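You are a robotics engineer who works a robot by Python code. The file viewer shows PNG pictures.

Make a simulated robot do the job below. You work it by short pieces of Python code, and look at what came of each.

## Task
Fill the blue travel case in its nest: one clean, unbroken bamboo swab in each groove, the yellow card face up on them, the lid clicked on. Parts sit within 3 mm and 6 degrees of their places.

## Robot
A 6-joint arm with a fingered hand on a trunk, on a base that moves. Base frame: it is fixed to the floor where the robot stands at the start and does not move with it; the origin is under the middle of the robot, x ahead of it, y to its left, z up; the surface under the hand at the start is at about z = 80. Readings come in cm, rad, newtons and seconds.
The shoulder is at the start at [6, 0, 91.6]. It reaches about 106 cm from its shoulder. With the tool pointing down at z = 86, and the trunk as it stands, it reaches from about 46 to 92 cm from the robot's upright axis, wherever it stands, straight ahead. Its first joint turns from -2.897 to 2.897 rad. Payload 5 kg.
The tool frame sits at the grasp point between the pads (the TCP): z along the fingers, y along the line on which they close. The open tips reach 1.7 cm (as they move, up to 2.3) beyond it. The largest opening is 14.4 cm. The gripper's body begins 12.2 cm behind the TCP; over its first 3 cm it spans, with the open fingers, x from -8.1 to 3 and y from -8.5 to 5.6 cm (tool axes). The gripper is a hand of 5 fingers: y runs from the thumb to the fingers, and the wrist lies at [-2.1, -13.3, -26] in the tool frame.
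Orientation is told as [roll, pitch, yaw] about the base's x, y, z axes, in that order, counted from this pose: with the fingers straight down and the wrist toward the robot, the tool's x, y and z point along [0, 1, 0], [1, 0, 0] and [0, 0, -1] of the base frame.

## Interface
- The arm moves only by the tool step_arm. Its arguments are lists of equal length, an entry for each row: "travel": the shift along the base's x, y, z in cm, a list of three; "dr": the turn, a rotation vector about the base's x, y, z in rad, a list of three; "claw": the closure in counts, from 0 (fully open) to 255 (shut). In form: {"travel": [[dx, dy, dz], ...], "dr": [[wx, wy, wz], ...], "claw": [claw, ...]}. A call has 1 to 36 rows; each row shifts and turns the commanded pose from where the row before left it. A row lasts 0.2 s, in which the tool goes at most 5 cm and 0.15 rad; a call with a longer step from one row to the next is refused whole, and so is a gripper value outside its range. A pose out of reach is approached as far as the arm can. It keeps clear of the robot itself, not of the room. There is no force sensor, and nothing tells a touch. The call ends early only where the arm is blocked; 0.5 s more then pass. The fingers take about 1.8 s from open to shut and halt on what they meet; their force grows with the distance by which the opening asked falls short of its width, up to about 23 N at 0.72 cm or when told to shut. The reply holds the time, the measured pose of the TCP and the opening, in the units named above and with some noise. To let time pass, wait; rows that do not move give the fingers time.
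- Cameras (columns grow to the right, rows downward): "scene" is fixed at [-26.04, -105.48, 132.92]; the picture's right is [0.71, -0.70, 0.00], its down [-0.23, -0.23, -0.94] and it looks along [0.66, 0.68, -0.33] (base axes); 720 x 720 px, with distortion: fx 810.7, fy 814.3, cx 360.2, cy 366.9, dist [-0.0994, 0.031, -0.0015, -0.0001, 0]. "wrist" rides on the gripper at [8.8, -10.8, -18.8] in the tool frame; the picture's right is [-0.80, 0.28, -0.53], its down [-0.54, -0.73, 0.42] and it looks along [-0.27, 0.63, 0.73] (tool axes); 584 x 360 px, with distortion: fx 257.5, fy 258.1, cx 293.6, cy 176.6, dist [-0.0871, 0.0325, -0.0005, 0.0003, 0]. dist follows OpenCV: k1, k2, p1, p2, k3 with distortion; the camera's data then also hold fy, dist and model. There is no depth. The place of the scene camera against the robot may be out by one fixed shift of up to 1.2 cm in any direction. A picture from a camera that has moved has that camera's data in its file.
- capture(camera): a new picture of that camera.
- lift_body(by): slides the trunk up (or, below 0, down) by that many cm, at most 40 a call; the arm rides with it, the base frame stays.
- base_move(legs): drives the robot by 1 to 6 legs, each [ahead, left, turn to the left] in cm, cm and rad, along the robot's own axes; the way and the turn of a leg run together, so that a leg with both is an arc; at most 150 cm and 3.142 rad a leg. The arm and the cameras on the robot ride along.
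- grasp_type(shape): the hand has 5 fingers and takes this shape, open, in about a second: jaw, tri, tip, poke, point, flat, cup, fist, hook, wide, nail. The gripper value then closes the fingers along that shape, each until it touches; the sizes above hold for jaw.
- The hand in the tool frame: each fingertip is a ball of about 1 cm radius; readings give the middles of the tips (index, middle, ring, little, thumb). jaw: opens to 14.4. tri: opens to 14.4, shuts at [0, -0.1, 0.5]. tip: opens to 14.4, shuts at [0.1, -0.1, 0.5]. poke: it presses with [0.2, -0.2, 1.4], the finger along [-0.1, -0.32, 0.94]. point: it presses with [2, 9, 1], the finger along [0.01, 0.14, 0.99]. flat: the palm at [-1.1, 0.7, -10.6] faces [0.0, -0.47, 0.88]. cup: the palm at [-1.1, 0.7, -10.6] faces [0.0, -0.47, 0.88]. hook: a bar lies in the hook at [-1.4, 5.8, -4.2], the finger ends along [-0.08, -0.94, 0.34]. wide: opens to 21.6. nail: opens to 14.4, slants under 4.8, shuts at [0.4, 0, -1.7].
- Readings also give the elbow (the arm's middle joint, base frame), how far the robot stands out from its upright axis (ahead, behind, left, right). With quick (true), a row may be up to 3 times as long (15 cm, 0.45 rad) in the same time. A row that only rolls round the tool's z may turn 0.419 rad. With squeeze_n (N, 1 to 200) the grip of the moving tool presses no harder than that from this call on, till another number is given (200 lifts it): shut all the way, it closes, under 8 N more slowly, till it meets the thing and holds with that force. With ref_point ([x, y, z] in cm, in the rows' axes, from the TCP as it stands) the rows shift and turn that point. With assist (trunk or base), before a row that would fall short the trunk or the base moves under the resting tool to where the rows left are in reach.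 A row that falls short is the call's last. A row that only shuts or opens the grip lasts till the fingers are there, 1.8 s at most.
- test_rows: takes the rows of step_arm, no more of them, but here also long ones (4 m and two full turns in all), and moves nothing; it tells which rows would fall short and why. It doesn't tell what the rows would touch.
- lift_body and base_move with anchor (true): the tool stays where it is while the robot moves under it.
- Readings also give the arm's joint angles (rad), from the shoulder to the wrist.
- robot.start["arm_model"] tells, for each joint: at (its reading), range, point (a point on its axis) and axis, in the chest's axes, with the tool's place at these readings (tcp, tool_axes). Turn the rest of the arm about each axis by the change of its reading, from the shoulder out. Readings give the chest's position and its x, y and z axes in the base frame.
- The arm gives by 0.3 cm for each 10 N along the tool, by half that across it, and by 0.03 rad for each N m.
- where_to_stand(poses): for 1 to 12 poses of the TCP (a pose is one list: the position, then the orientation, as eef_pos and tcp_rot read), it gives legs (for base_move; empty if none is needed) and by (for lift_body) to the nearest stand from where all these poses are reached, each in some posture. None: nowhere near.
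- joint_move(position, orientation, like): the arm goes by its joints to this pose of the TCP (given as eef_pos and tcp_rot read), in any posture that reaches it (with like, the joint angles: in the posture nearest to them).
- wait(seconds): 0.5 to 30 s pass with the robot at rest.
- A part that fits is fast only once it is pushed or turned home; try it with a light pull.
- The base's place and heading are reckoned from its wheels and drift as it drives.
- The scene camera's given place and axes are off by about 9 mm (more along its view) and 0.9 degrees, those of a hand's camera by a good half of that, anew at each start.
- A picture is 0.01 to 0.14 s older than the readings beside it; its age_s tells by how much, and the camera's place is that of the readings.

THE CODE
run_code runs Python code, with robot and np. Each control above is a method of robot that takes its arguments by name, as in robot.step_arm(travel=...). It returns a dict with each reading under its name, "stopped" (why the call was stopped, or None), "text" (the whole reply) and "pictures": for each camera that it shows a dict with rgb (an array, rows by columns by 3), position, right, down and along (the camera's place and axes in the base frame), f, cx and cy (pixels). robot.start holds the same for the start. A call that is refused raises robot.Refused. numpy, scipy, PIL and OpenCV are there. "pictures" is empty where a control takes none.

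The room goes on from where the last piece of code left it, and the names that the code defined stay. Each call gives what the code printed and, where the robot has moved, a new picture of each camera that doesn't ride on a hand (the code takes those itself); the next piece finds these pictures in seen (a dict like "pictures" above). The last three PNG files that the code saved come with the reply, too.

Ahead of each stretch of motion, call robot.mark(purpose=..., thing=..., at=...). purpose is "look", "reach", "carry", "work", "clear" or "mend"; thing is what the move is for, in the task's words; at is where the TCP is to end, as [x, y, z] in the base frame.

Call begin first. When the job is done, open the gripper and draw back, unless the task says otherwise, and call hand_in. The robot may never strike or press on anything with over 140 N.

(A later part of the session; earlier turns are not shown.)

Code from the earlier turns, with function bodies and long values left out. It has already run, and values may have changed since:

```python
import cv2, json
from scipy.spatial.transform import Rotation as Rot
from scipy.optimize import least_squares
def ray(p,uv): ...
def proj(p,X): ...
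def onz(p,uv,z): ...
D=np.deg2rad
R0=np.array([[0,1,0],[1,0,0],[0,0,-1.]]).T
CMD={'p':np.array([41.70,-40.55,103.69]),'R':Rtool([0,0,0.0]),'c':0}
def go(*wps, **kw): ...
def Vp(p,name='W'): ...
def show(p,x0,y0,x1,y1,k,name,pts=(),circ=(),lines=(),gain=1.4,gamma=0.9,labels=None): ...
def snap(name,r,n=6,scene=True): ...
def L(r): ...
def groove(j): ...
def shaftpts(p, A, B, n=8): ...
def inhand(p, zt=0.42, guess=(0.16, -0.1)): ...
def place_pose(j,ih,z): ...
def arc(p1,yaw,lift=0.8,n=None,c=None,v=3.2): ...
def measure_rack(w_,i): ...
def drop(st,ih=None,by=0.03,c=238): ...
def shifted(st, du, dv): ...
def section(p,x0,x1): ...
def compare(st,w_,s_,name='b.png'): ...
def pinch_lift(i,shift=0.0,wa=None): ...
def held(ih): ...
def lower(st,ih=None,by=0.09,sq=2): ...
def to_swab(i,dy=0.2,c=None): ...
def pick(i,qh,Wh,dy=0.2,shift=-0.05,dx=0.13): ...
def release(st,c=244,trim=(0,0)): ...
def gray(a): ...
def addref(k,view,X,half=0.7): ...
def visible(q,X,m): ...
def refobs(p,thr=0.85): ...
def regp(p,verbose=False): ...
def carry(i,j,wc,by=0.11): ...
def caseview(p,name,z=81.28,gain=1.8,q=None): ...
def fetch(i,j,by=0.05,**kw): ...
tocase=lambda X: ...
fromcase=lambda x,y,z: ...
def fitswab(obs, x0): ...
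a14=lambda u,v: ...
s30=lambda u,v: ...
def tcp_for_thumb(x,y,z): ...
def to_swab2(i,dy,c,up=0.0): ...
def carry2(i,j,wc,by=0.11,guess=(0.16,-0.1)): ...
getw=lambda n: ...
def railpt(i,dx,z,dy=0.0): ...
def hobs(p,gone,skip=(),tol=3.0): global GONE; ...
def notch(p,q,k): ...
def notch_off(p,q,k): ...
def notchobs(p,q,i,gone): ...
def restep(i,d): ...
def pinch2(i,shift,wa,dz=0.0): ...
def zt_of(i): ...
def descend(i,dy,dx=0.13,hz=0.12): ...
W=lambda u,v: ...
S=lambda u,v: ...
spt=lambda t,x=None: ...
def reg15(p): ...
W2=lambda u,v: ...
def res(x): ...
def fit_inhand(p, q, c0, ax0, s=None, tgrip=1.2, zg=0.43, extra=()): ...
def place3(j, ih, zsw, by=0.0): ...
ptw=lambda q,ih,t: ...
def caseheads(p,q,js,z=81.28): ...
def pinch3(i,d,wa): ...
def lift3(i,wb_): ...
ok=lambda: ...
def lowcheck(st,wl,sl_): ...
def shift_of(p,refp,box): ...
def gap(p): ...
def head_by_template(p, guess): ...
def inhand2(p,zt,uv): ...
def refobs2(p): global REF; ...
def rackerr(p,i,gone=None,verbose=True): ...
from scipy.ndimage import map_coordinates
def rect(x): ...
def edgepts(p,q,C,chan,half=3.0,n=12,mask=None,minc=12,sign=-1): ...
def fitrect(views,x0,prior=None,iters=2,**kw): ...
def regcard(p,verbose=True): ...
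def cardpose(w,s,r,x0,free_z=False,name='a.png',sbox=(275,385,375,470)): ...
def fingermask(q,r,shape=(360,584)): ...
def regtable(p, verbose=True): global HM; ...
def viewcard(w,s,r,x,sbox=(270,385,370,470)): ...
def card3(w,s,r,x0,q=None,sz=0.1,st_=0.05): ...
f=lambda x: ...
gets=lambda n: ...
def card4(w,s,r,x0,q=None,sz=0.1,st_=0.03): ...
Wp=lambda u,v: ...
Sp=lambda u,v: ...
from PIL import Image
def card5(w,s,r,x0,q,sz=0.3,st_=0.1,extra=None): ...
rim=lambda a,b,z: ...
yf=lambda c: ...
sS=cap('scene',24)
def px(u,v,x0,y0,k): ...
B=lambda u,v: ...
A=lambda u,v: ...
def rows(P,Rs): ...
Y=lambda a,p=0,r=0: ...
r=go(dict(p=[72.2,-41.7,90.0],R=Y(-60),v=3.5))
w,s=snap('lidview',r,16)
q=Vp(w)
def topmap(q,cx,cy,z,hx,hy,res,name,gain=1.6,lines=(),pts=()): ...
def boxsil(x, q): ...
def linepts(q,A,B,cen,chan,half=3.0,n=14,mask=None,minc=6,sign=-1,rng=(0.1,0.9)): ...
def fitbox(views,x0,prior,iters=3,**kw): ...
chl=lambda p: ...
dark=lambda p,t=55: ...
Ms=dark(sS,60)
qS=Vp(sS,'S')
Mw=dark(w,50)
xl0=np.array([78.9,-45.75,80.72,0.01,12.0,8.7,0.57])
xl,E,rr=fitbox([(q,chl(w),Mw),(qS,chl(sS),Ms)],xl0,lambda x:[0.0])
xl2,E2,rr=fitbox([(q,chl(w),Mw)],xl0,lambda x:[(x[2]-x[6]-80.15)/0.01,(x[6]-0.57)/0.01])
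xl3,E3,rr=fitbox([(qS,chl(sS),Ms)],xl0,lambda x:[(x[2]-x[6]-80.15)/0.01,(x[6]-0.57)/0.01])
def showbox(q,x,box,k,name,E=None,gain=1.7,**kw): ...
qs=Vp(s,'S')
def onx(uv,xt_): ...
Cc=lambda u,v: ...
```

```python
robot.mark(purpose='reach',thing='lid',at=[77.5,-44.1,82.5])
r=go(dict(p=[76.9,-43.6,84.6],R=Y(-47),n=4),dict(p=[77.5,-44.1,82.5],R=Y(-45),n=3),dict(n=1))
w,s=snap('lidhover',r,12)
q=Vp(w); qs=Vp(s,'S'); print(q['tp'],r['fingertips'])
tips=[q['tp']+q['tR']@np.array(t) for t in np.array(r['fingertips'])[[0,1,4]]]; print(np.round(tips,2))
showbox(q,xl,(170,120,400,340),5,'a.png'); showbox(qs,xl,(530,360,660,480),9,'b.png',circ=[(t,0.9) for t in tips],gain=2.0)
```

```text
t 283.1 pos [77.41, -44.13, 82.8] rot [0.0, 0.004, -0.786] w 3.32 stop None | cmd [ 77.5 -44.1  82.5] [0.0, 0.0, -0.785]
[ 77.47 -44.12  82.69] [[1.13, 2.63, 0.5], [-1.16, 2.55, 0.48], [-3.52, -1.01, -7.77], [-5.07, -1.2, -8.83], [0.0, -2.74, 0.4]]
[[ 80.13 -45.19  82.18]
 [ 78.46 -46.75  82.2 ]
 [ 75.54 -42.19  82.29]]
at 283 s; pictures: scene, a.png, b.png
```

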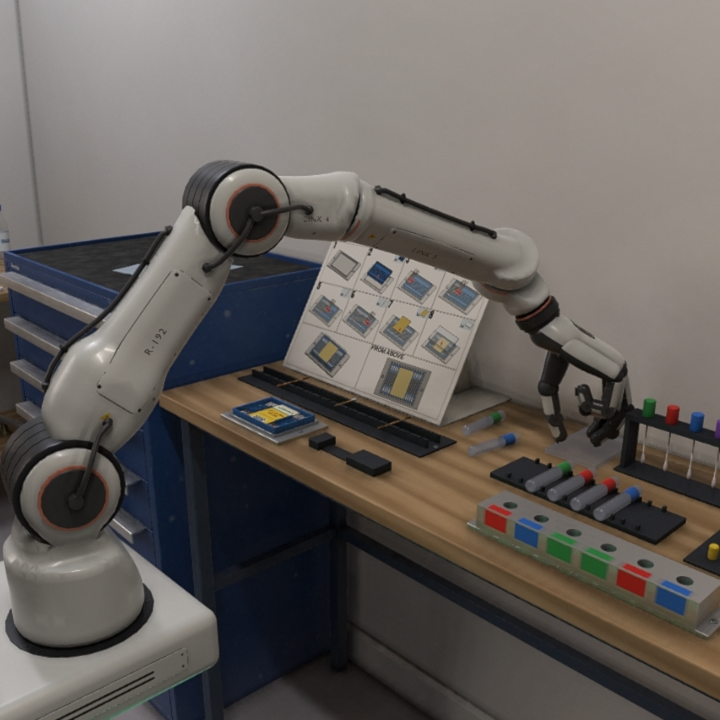

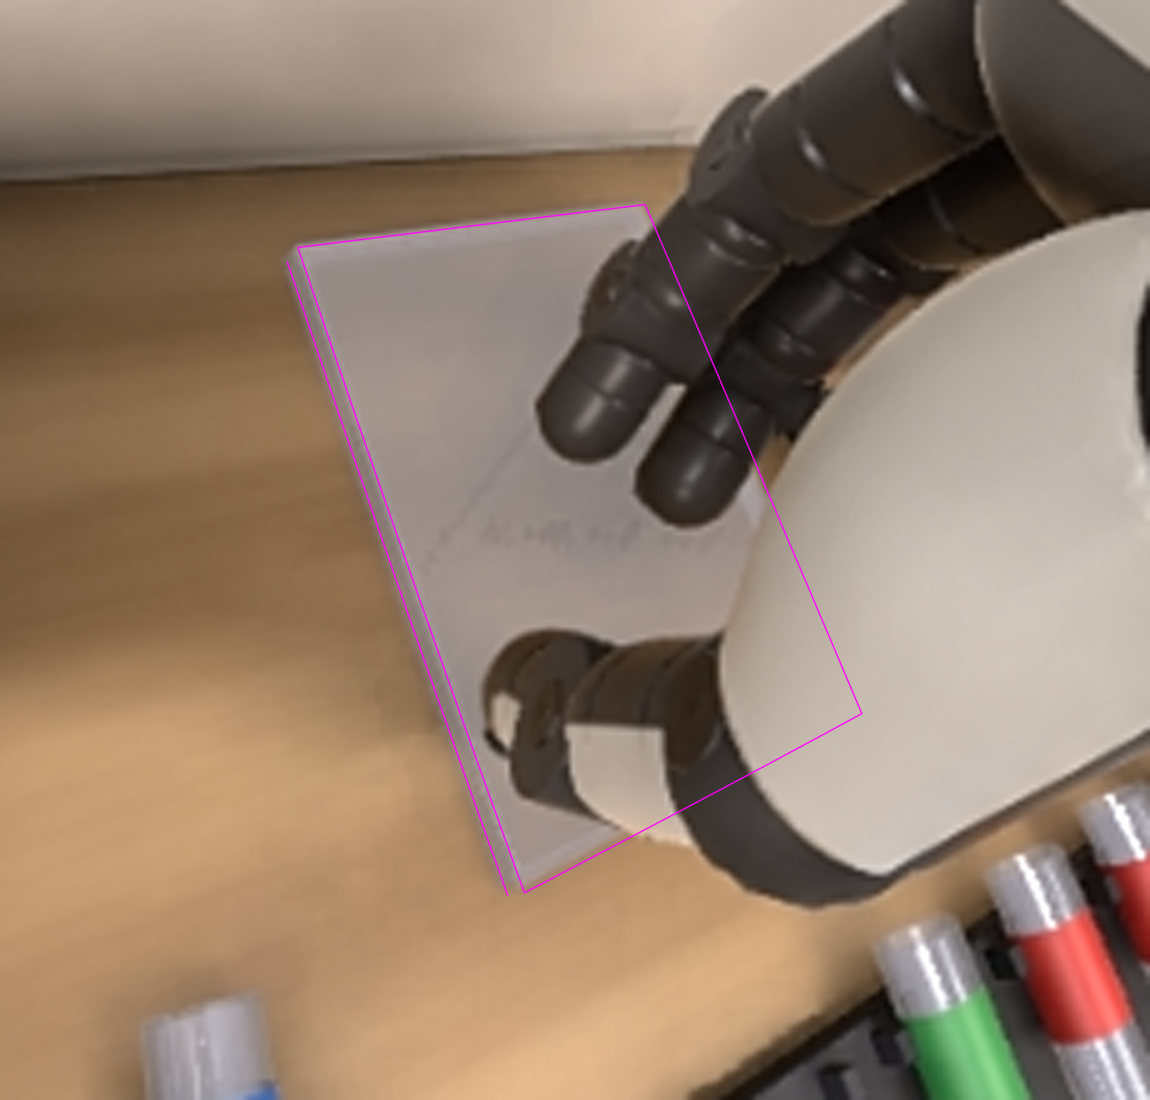

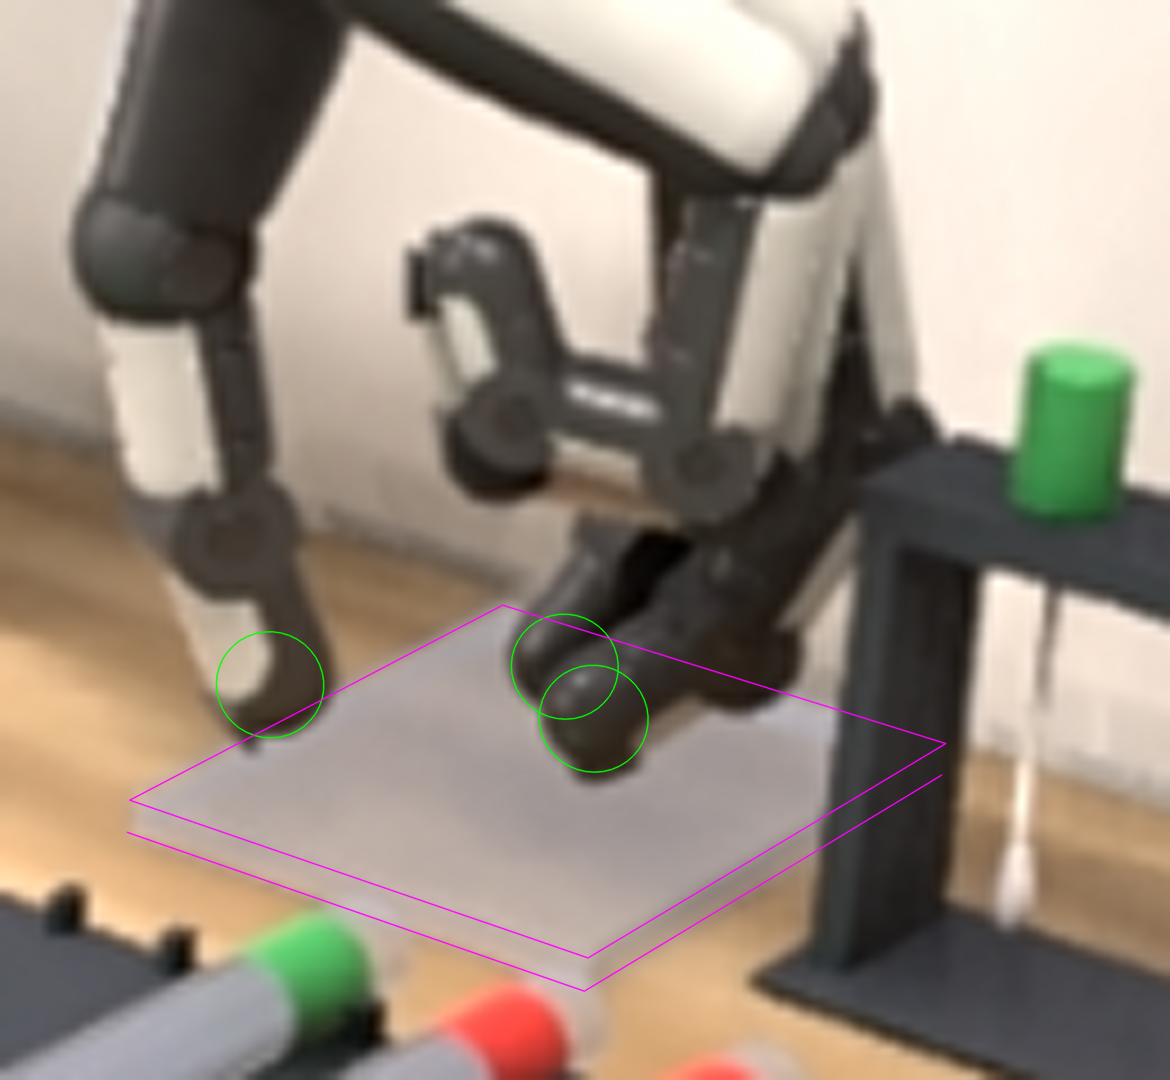

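```python
pa=np.array([77.5,-44.1,81.84]); pb=np.array([76.2,-40.7,81.84])
robot.mark(purpose='work',thing='lid',at=[float(v) for v in pb])
r=go(dict(p=pa,n=2),dict(n=1),dict(p=pa+0.45*(pb-pa),R=Y(-45+0.45*27),n=4,ease=False))
w,s=snap('liddrag1',r,12)
q=Vp(w); qs=Vp(s,'S'); print(q['tp'],r['fingertips'])
topmap(q,77,-42,80.6,11,13,0.025,'a.png',lines=[list(rect(np.r_[xl[:6],0,0]))+[rect(np.r_[xl[:6],0,0])[0]]])
showbox(qs,xl,(520,360,650,480),9,'b.png',gain=2.0)
```

```text
t 284.8 pos [76.94, -42.8, 82.61] rot [-0.003, -0.006, -0.572] w 3.12 stop None | cmd [ 76.92 -42.57  81.84] [0.0, 0.0, -0.573]
[ 76.95 -42.7   82.26] [[1.33, 2.57, 0.59], [-1.16, 2.55, 0.48], [-3.52, -1.01, -7.77], [-5.07, -1.2, -8.83], [0.04, -2.78, 0.49]]
at 285 s; pictures: scene, a.png, b.png
```

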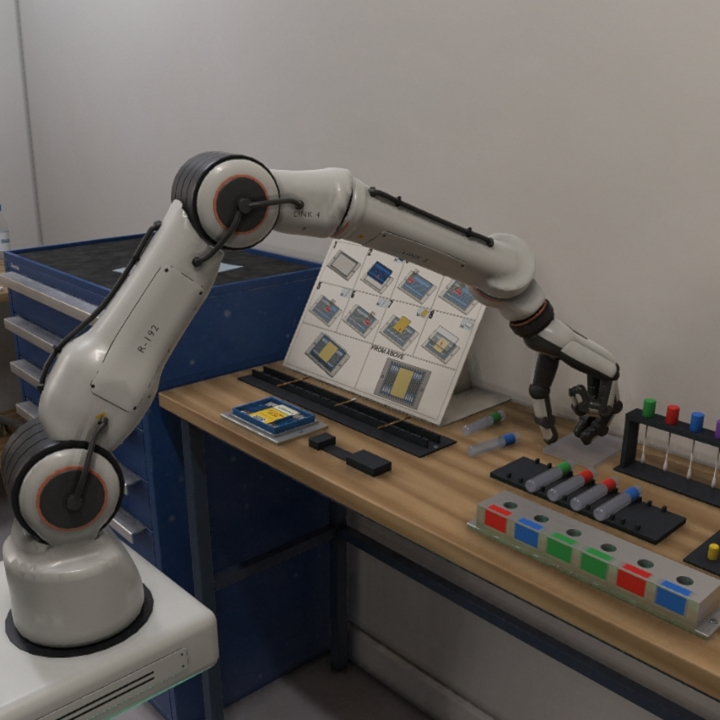

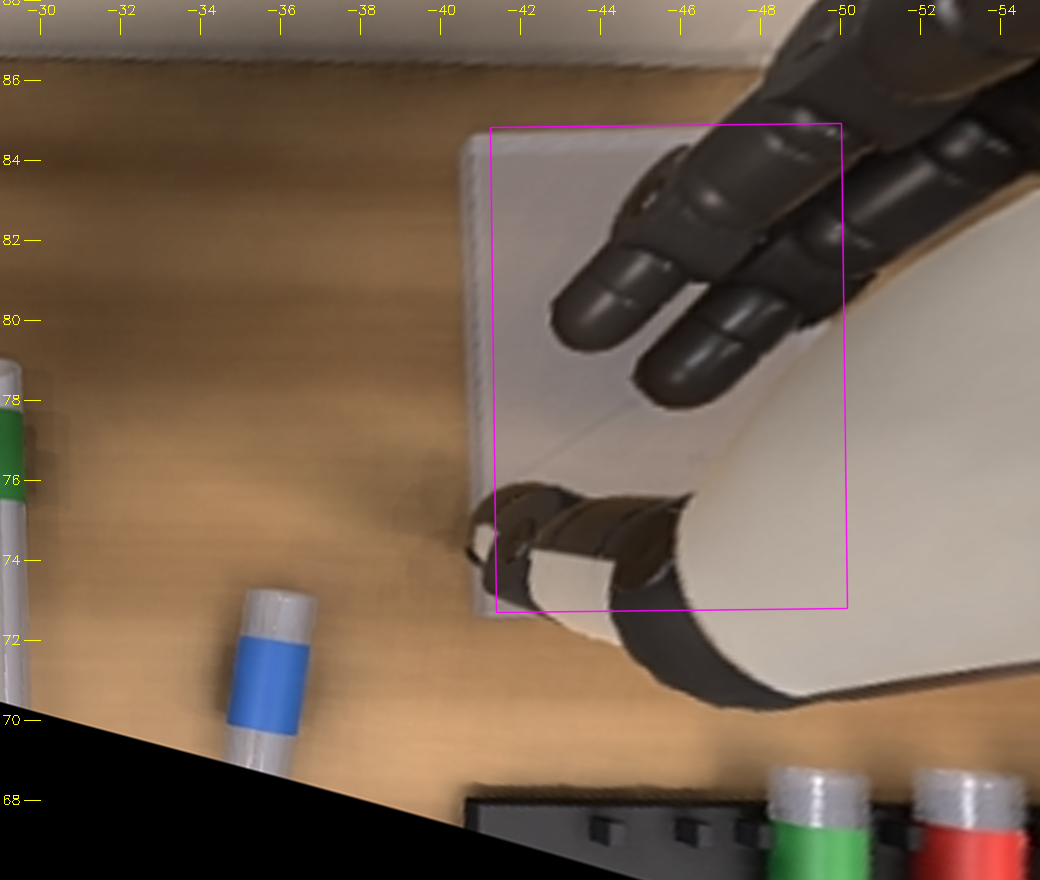

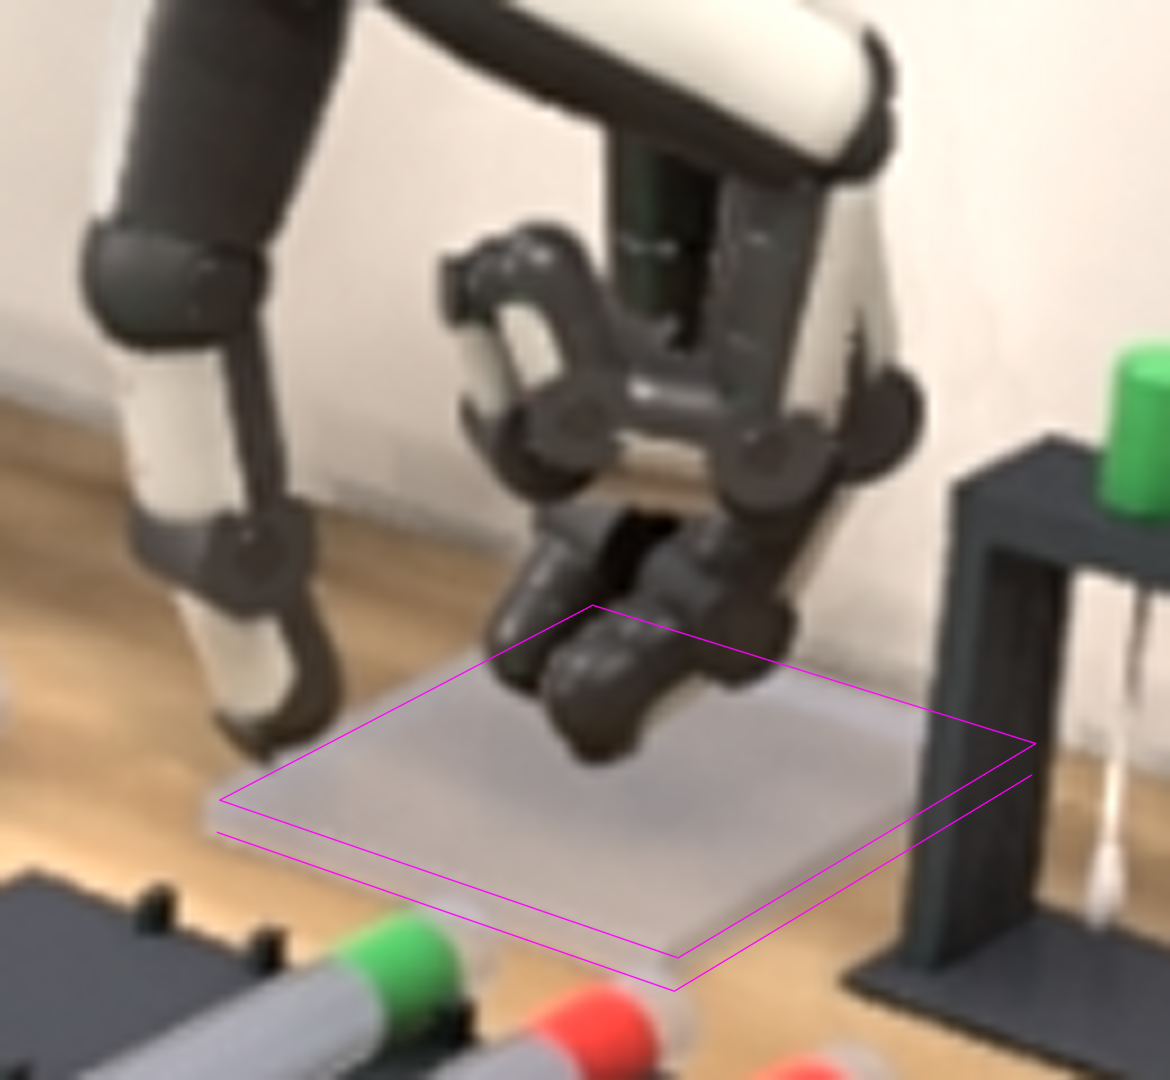

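```python
ph=np.array([78.5,-43.6,83.5])
robot.mark(purpose='reach',thing='lid',at=[float(v) for v in ph])
r=go(dict(p=CMD['p']+[0,0,1.5],n=2,ease=False),dict(p=[77.5,-42.9,83.6],R=Y(-52),c=130,n=4,ease=False),dict(p=[78.1,-43.2,83.6],R=Y(-67),c=55,n=4,ease=False),dict(p=ph,c=15,n=2),dict(n=1))
w,s=snap('lidrake0',r,12)
q=Vp(w); qs=Vp(s,'S'); print(q['tp'],r['fingertips'])
tips=[q['tp']+q['tR']@np.array(t) for t in np.array(r['fingertips'])[[0,1,4]]]; print(np.round(tips,2))
show(q,130,80,430,360,4,'a.png',gain=1.5); show(qs,500,345,665,480,7,'b.png',circ=[(t,0.9) for t in tips],gain=2.0)
```

```text
t 287.8 pos [78.4, -43.69, 83.83] rot [0.0, 0.0, -1.174] w 13.46 stop None | cmd [ 78.5 -43.6  83.5] [0.0, 0.0, -1.169]
[ 78.47 -43.66  83.7 ] [[1.24, 7.47, 0.6], [-1.13, 7.68, 0.59], [-3.52, -1.01, -7.77], [-5.07, -1.2, -8.83], [0.06, -7.78, 0.38]]
[[ 82.52 -50.06  83.1 ]
 [ 80.41 -51.17  83.11]
 [ 75.5  -36.46  83.32]]
at 288 s; pictures: scene, a.png, b.png
```

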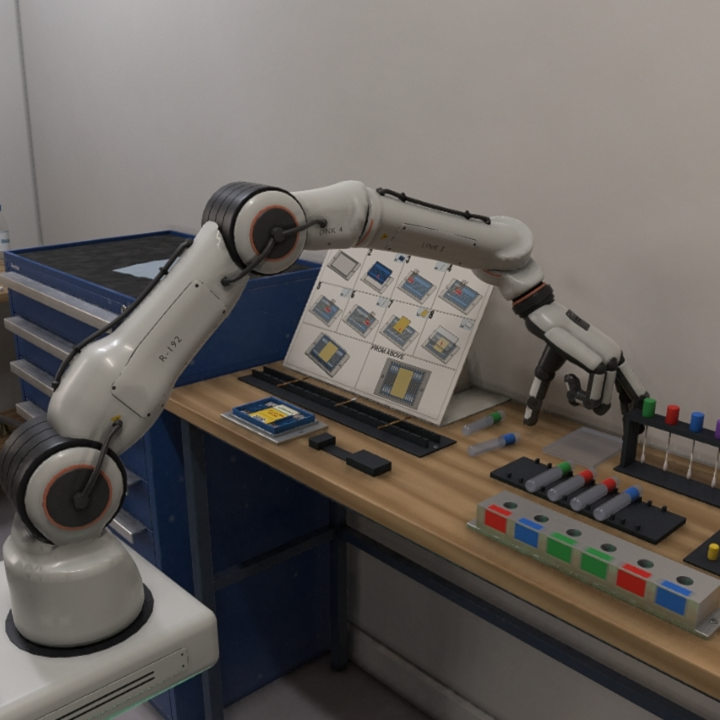

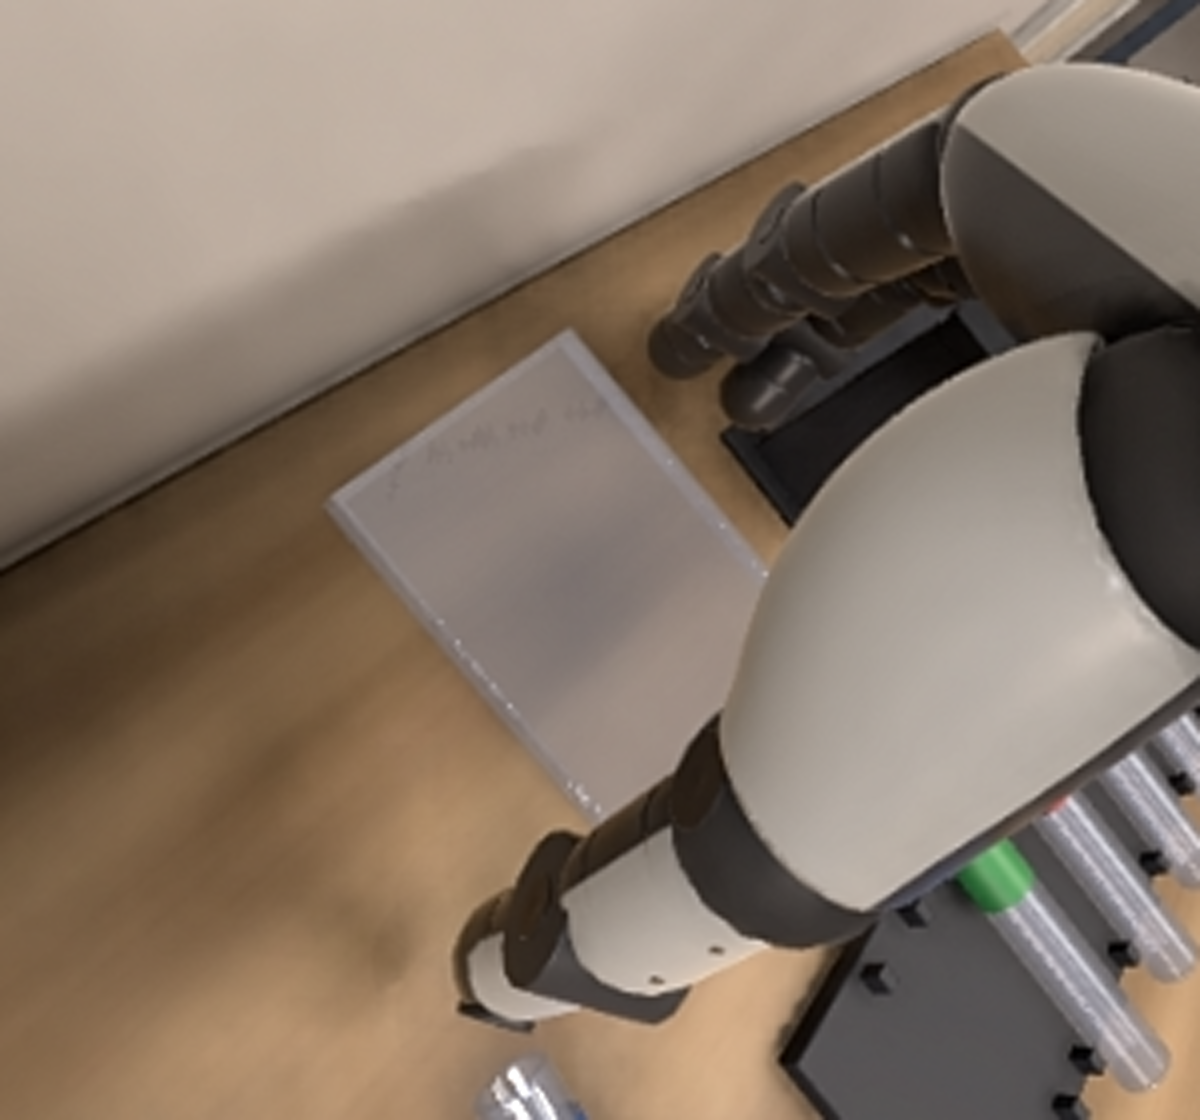

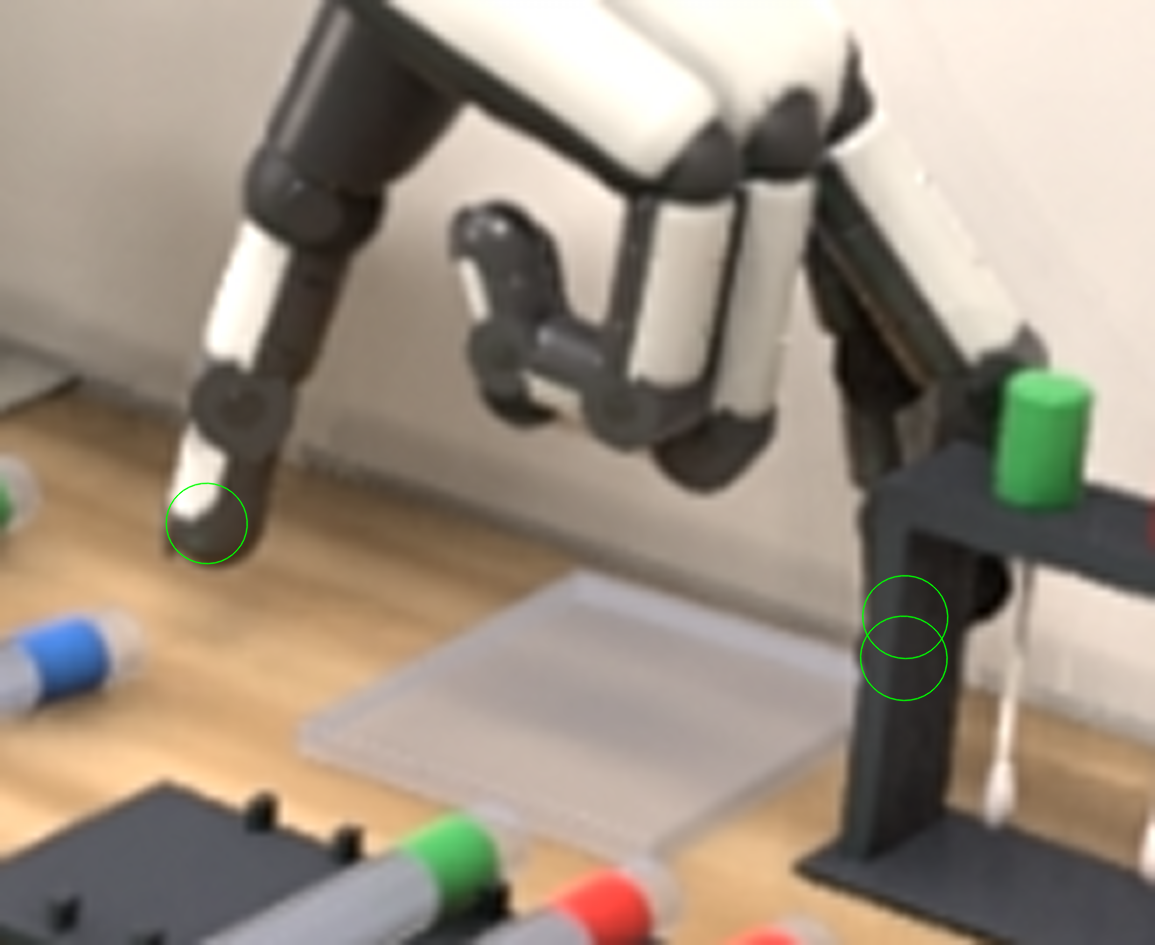

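```python
def handmask(w,r,q):
    f=w['f32']; M=(f.max(-1)<52).astype(np.uint8)
    cv2.fillPoly(M,[np.array([[305,262],[316,222],[335,190],[370,168],[400,160],[584,150],[584,360],[300,360]],np.int32)],1)
    M|=fingermask(q,r).astype(np.uint8)
    t=np.array(r['fingertips'][4]); a,b=proj(q,[q['tp']+q['tR']@t,q['tp']+q['tR']@np.array([0,-5.2,-7.3])]); cv2.line(M,tuple(a.astype(int)),tuple(b.astype(int)),1,34)
    for k in (0,1):
        t=np.array(r['fingertips'][k]); a,b=proj(q,[q['tp']+q['tR']@t,q['tp']+q['tR']@np.array([t[0]*1.3,5.2+0.45*t[1],-4.6])]); cv2.line(M,tuple(a.astype(int)),tuple(b.astype(int)),1,20)
    return M>0
def lidfit(w,s,r,x0,q=None,zs=0.05,tilt=None,scene=True,draw=True,smask=None):
    q=q or Vp(w); qs=Vp(s,'S')
    Ms=dark(s,75).astype(np.uint8)
    for c_,rad in [((569,465),6),((590,473),7),((516,438),6)]: cv2.circle(Ms,c_,rad,1,-1)
    t=q['tp']+q['tR']@np.array(r['fingertips'][4]); a,b=proj(qs,[t,t+[0,0,6]]); cv2.line(Ms,tuple(a.astype(int)),tuple(b.astype(int)),1,14)
    if smask is not None: Ms|=smask
    vs=[(q,chl(w),handmask(w,r,q))]+([(qs,chl(s),Ms>0)] if scene else [])
    pr=lambda x:[(x[2]-x0[2])/zs,(x[4]-xl[4])/0.005,(x[5]-xl[5])/0.005,(x[6]-xl[6])/0.005]+([(x[7]-x0[7])/tilt,(x[8]-x0[8])/tilt] if tilt else [])
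    x,E,rr=fitbox(vs,x0,pr,half=5,iters=2); x,E,rr=fitbox(vs,x,pr,half=2.5,iters=2)
    yaw=Rot.from_matrix(q['tR']@R0.T).as_euler('xyz',degrees=True)[2]
    print('lid',x[:3].round(2),'yaw',np.rad2deg(x[3]).round(2),'tilt',np.rad2deg(x[7:]).round(2),[[len(e) for e in v] for v in E],np.sqrt(np.mean(rr.fun**2)).round(2))
    print(' in tool',((x[:3]-q['tp'])@q['tR']).round(2),'rel yaw',(np.rad2deg(x[3])-90-yaw).round(2))
    if draw:
        u=proj(q,x[:3])[0].astype(int); showbox(q,x,(max(0,u[0]-110),max(0,u[1]-100),u[0]+110,min(360,u[1]+110)),5,'a.png',E[0],gain=1.5)
        u=proj(qs,x[:3])[0].astype(int); showbox(qs,x,(u[0]-60,u[1]-55,u[0]+60,u[1]+35),10,'b.png',E[1] if scene else None,gain=1.9)
    return x,q
x0=xl.copy(); x0[:2]+=[-0.15,0.4]; x0[3]=D(1.5)
xl1,q=lidfit(w,s,r,x0)
print(rect(np.r_[xl1[:6],0,0]).round(2))
```

```text
lid [ 78.72 -45.31  80.79] yaw 1.63 tilt [] [[0, 6, 14, 11], [7, 2, 0, 9]] 0.51
 in tool [-0.42  1.62  2.91] rel yaw -21.23
[[ 72.53 -41.1   80.79]
 [ 72.78 -49.87  80.79]
 [ 84.91 -49.53  80.79]
 [ 84.66 -40.75  80.79]]
at 288 s; pictures: a.png, b.png
```

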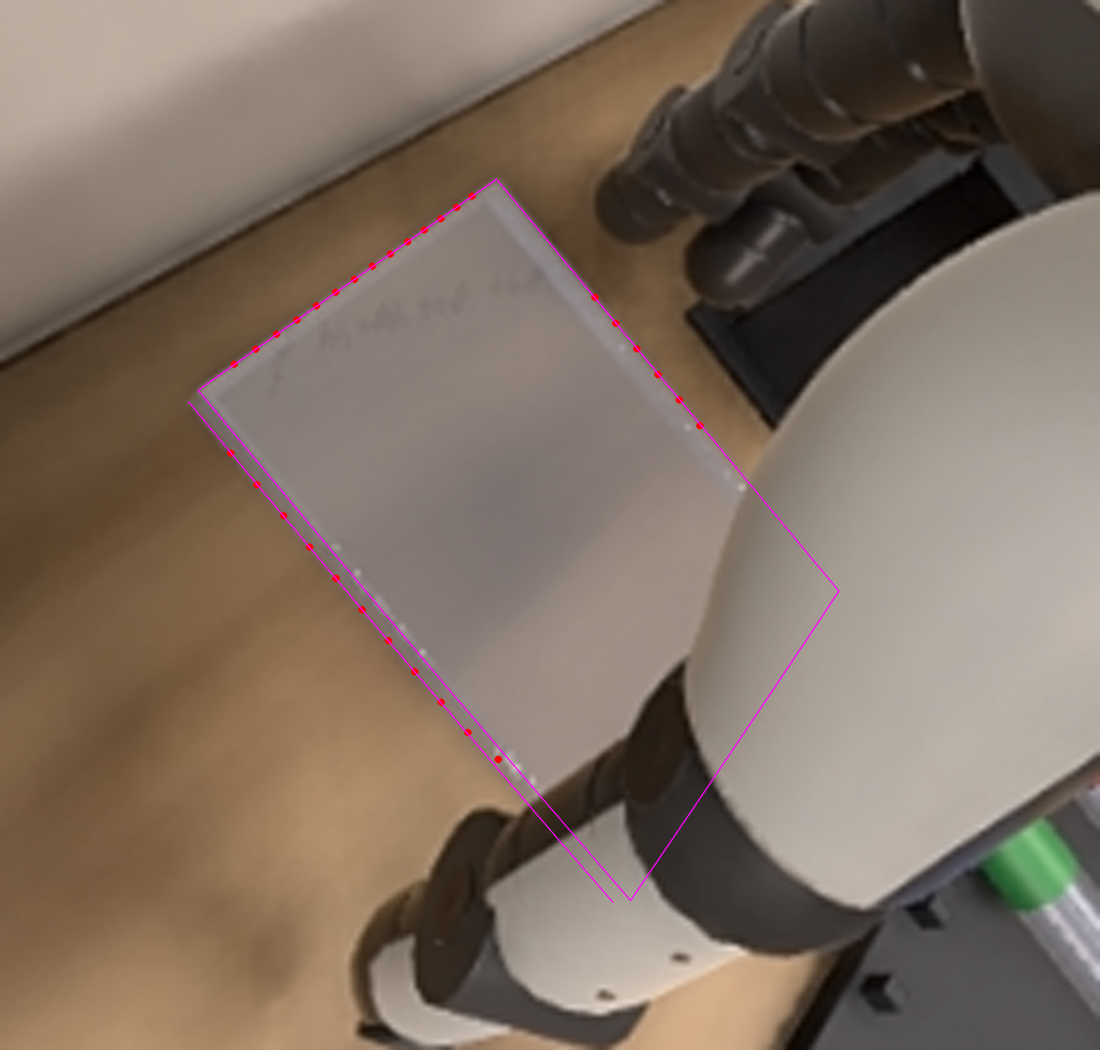

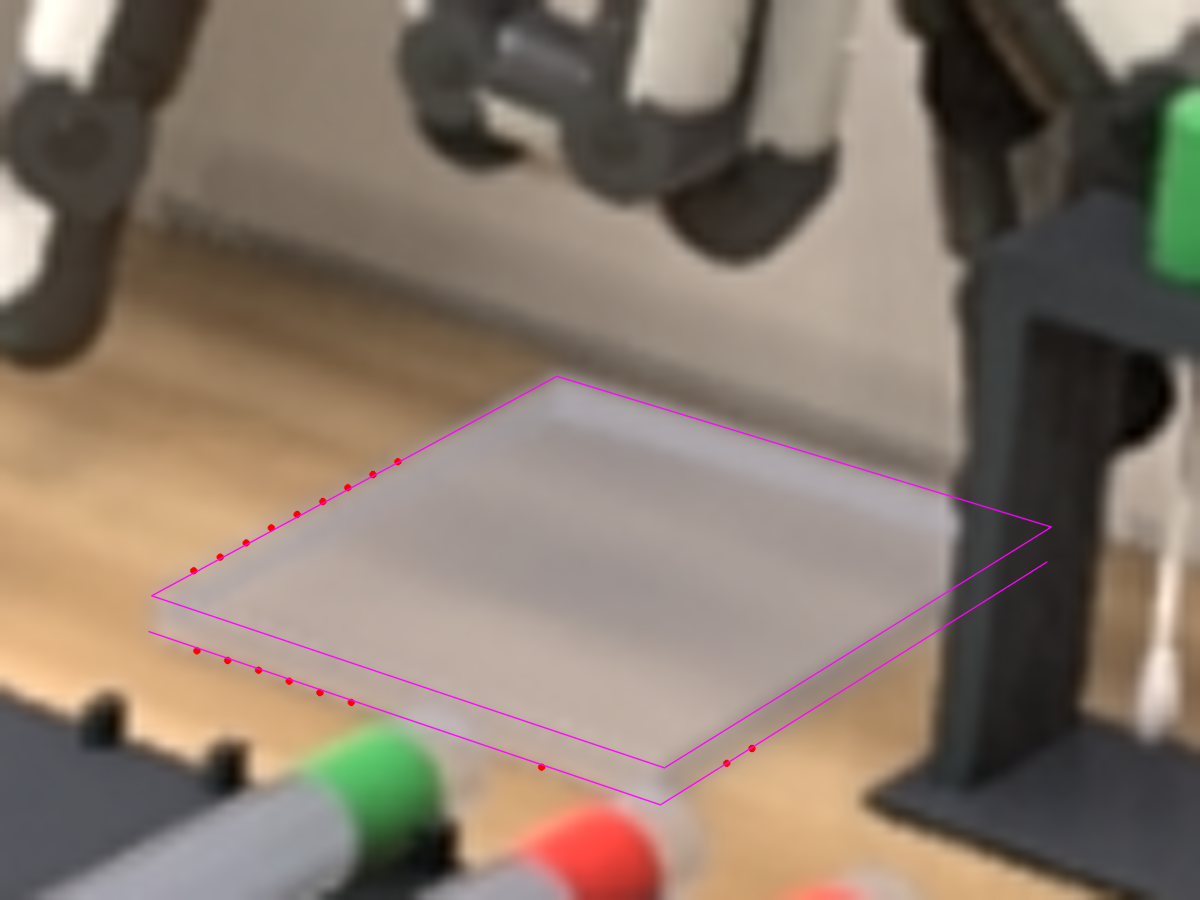

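```python
p1=np.array([79.2,-43.98,81.78]); p2=np.array([79.2,-40.85,81.78])
robot.mark(purpose='work',thing='lid',at=[float(v) for v in p2])
r=go(dict(p=p1+[0,0,0.9],n=2,ease=False),dict(p=p1,n=2),dict(n=1),dict(p=p2,c=79,n=8,ease=False),dict(n=1),squeeze_n=8)
w,s=snap('lidrake1',r,12)
q=Vp(w); qs=Vp(s,'S'); print(q['tp'],r['fingertips'])
tips=[q['tp']+q['tR']@np.array(t) for t in np.array(r['fingertips'])[[0,1,4]]]; print(np.round(tips,2))
show(q,130,80,430,360,4,'a.png',gain=1.5); show(qs,490,345,655,480,7,'b.png',circ=[(t,0.9) for t in tips],gain=2.0)
topmap(q,77,-42,80.7,11,13,0.025,'c.png',lines=[list(rect(np.r_[xl1[:6],0,0]))+[rect(np.r_[xl1[:6],0,0])[0]]])
```

```text
t 291.1 pos [79.17, -40.89, 82.01] rot [0.0, 0.0, -1.174] w 9.36 stop None | cmd [ 79.2  -40.85  81.78] [0.0, 0.0, -1.169]
[ 79.21 -40.88  81.93] [[1.16, 5.75, 0.61], [-1.17, 5.48, 0.59], [-3.59, -0.99, -8.19], [-5.15, -1.1, -9.08], [0.03, -5.38, 0.41]]
[[ 82.51 -45.73  81.32]
 [ 80.26 -46.38  81.34]
 [ 77.14 -35.91  81.52]]
at 291 s; pictures: scene, a.png, b.png, c.png
```

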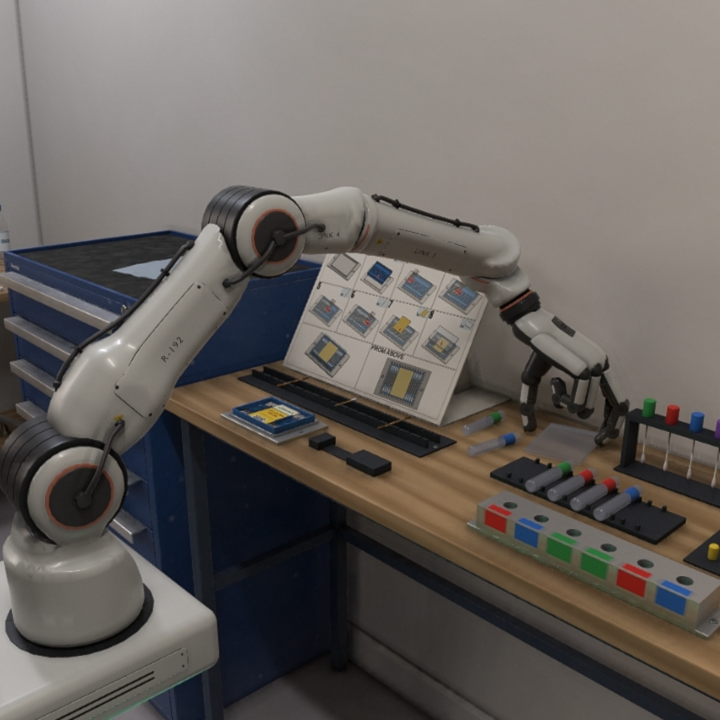

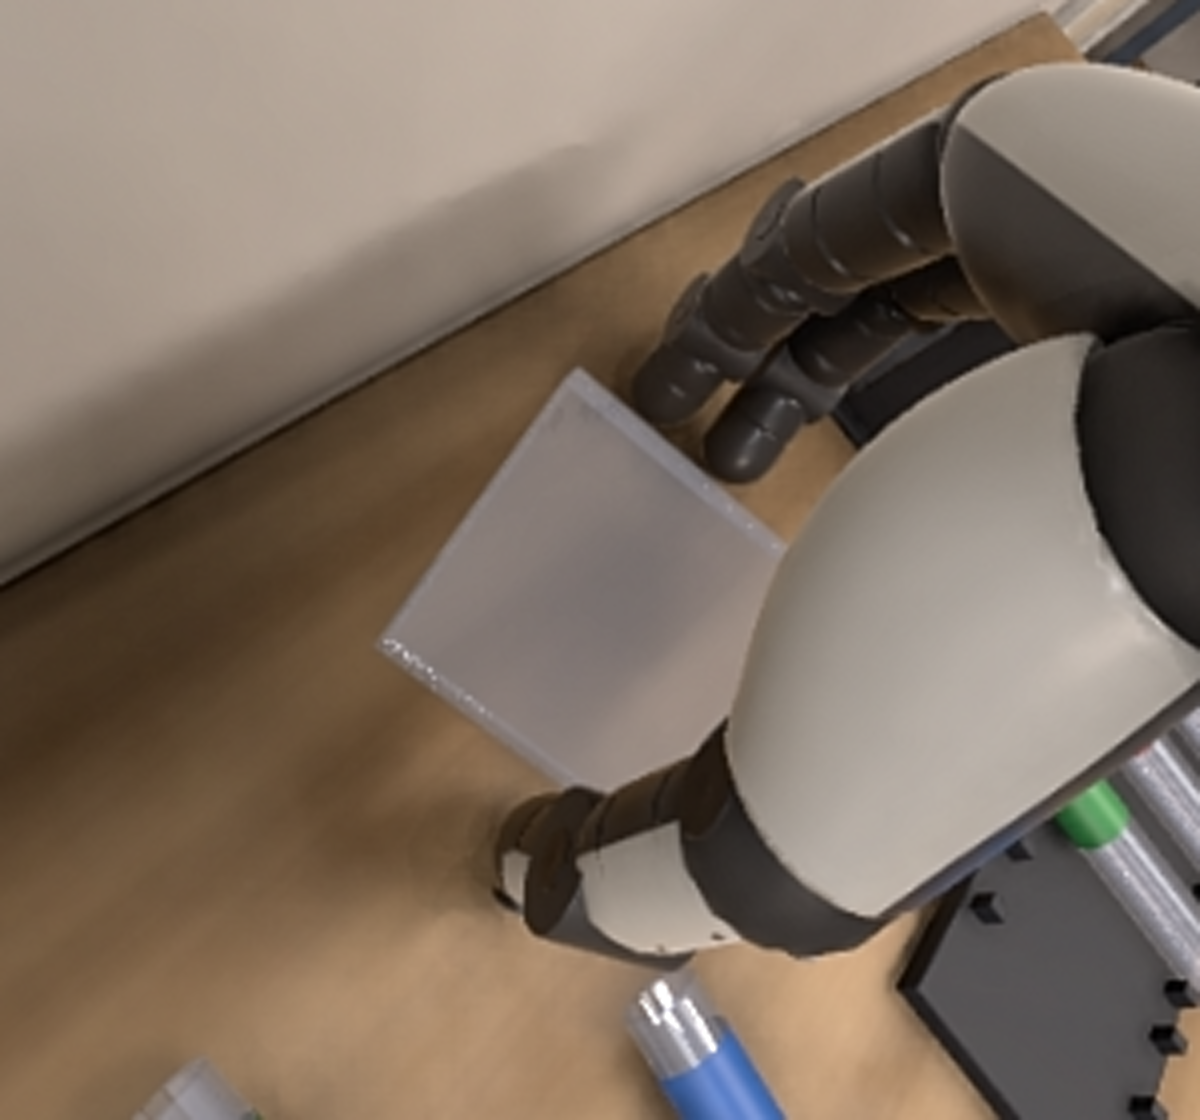

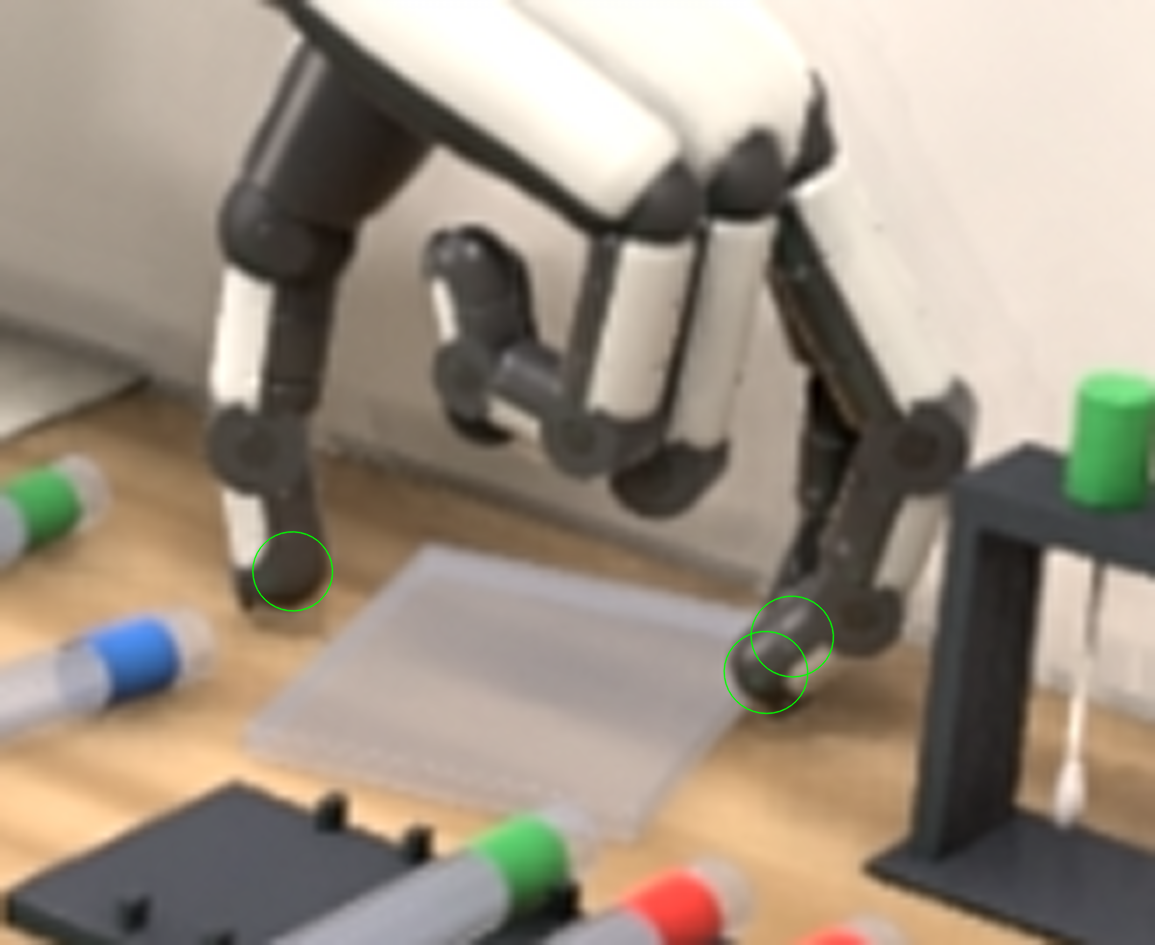

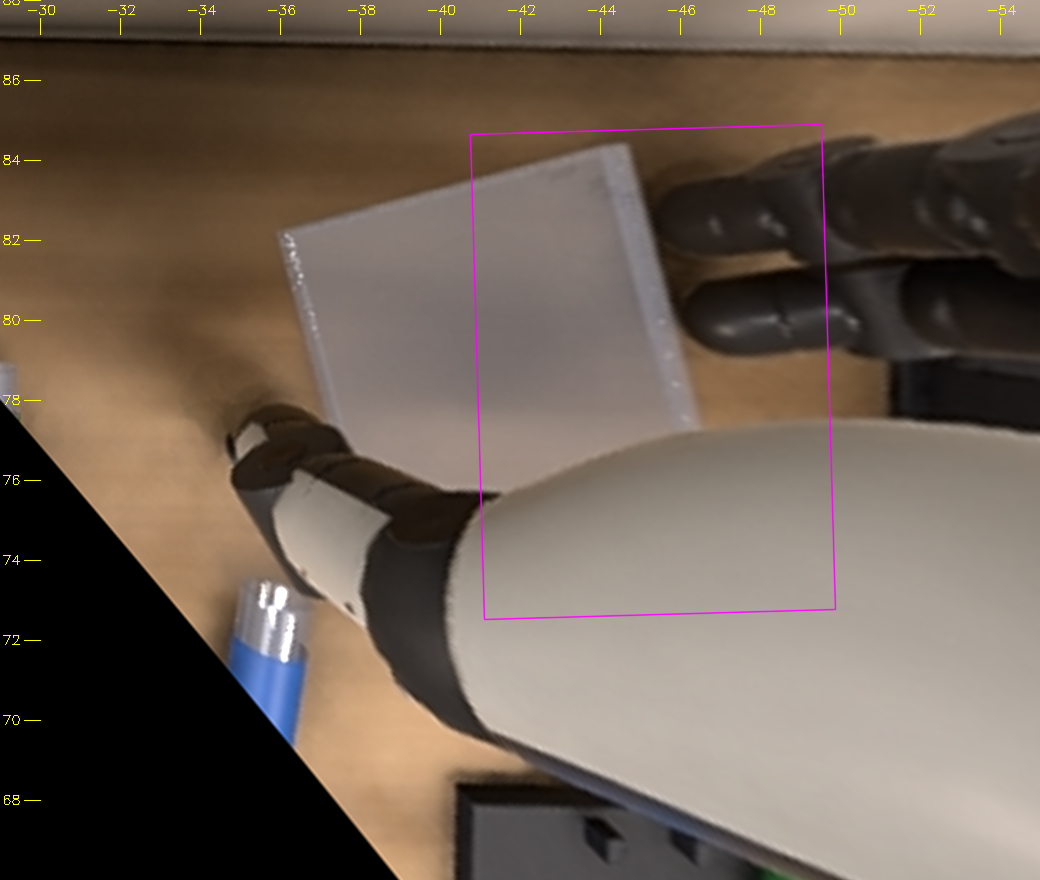

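```python
x0=xl1.copy(); x0[:2]=[77.4,-41.8]; x0[3]=D(14.5)
xl2,q=lidfit(w,s,r,x0)
xl2w,_=lidfit(w,s,r,xl2,scene=False,zs=0.5,draw=False)
print(rect(np.r_[xl2[:6],0,0]).round(2))
```

```text
lid [ 77.47 -41.95  80.74] yaw 14.93 tilt [] [[0, 0, 14, 4], [7, 5, 0, 5]] 0.26
 in tool [-2.02  0.31  1.18] rel yaw -7.93
lid [ 77.47 -41.95  80.74] yaw 14.94 tilt [] [[0, 0, 14, 4]] 0.1
 in tool [-2.02  0.31  1.18] rel yaw -7.92
[[ 70.47 -39.27  80.74]
 [ 72.74 -47.76  80.74]
 [ 84.46 -44.63  80.74]
 [ 82.2  -36.15  80.74]]
at 291 s; pictures: a.png, b.png
```

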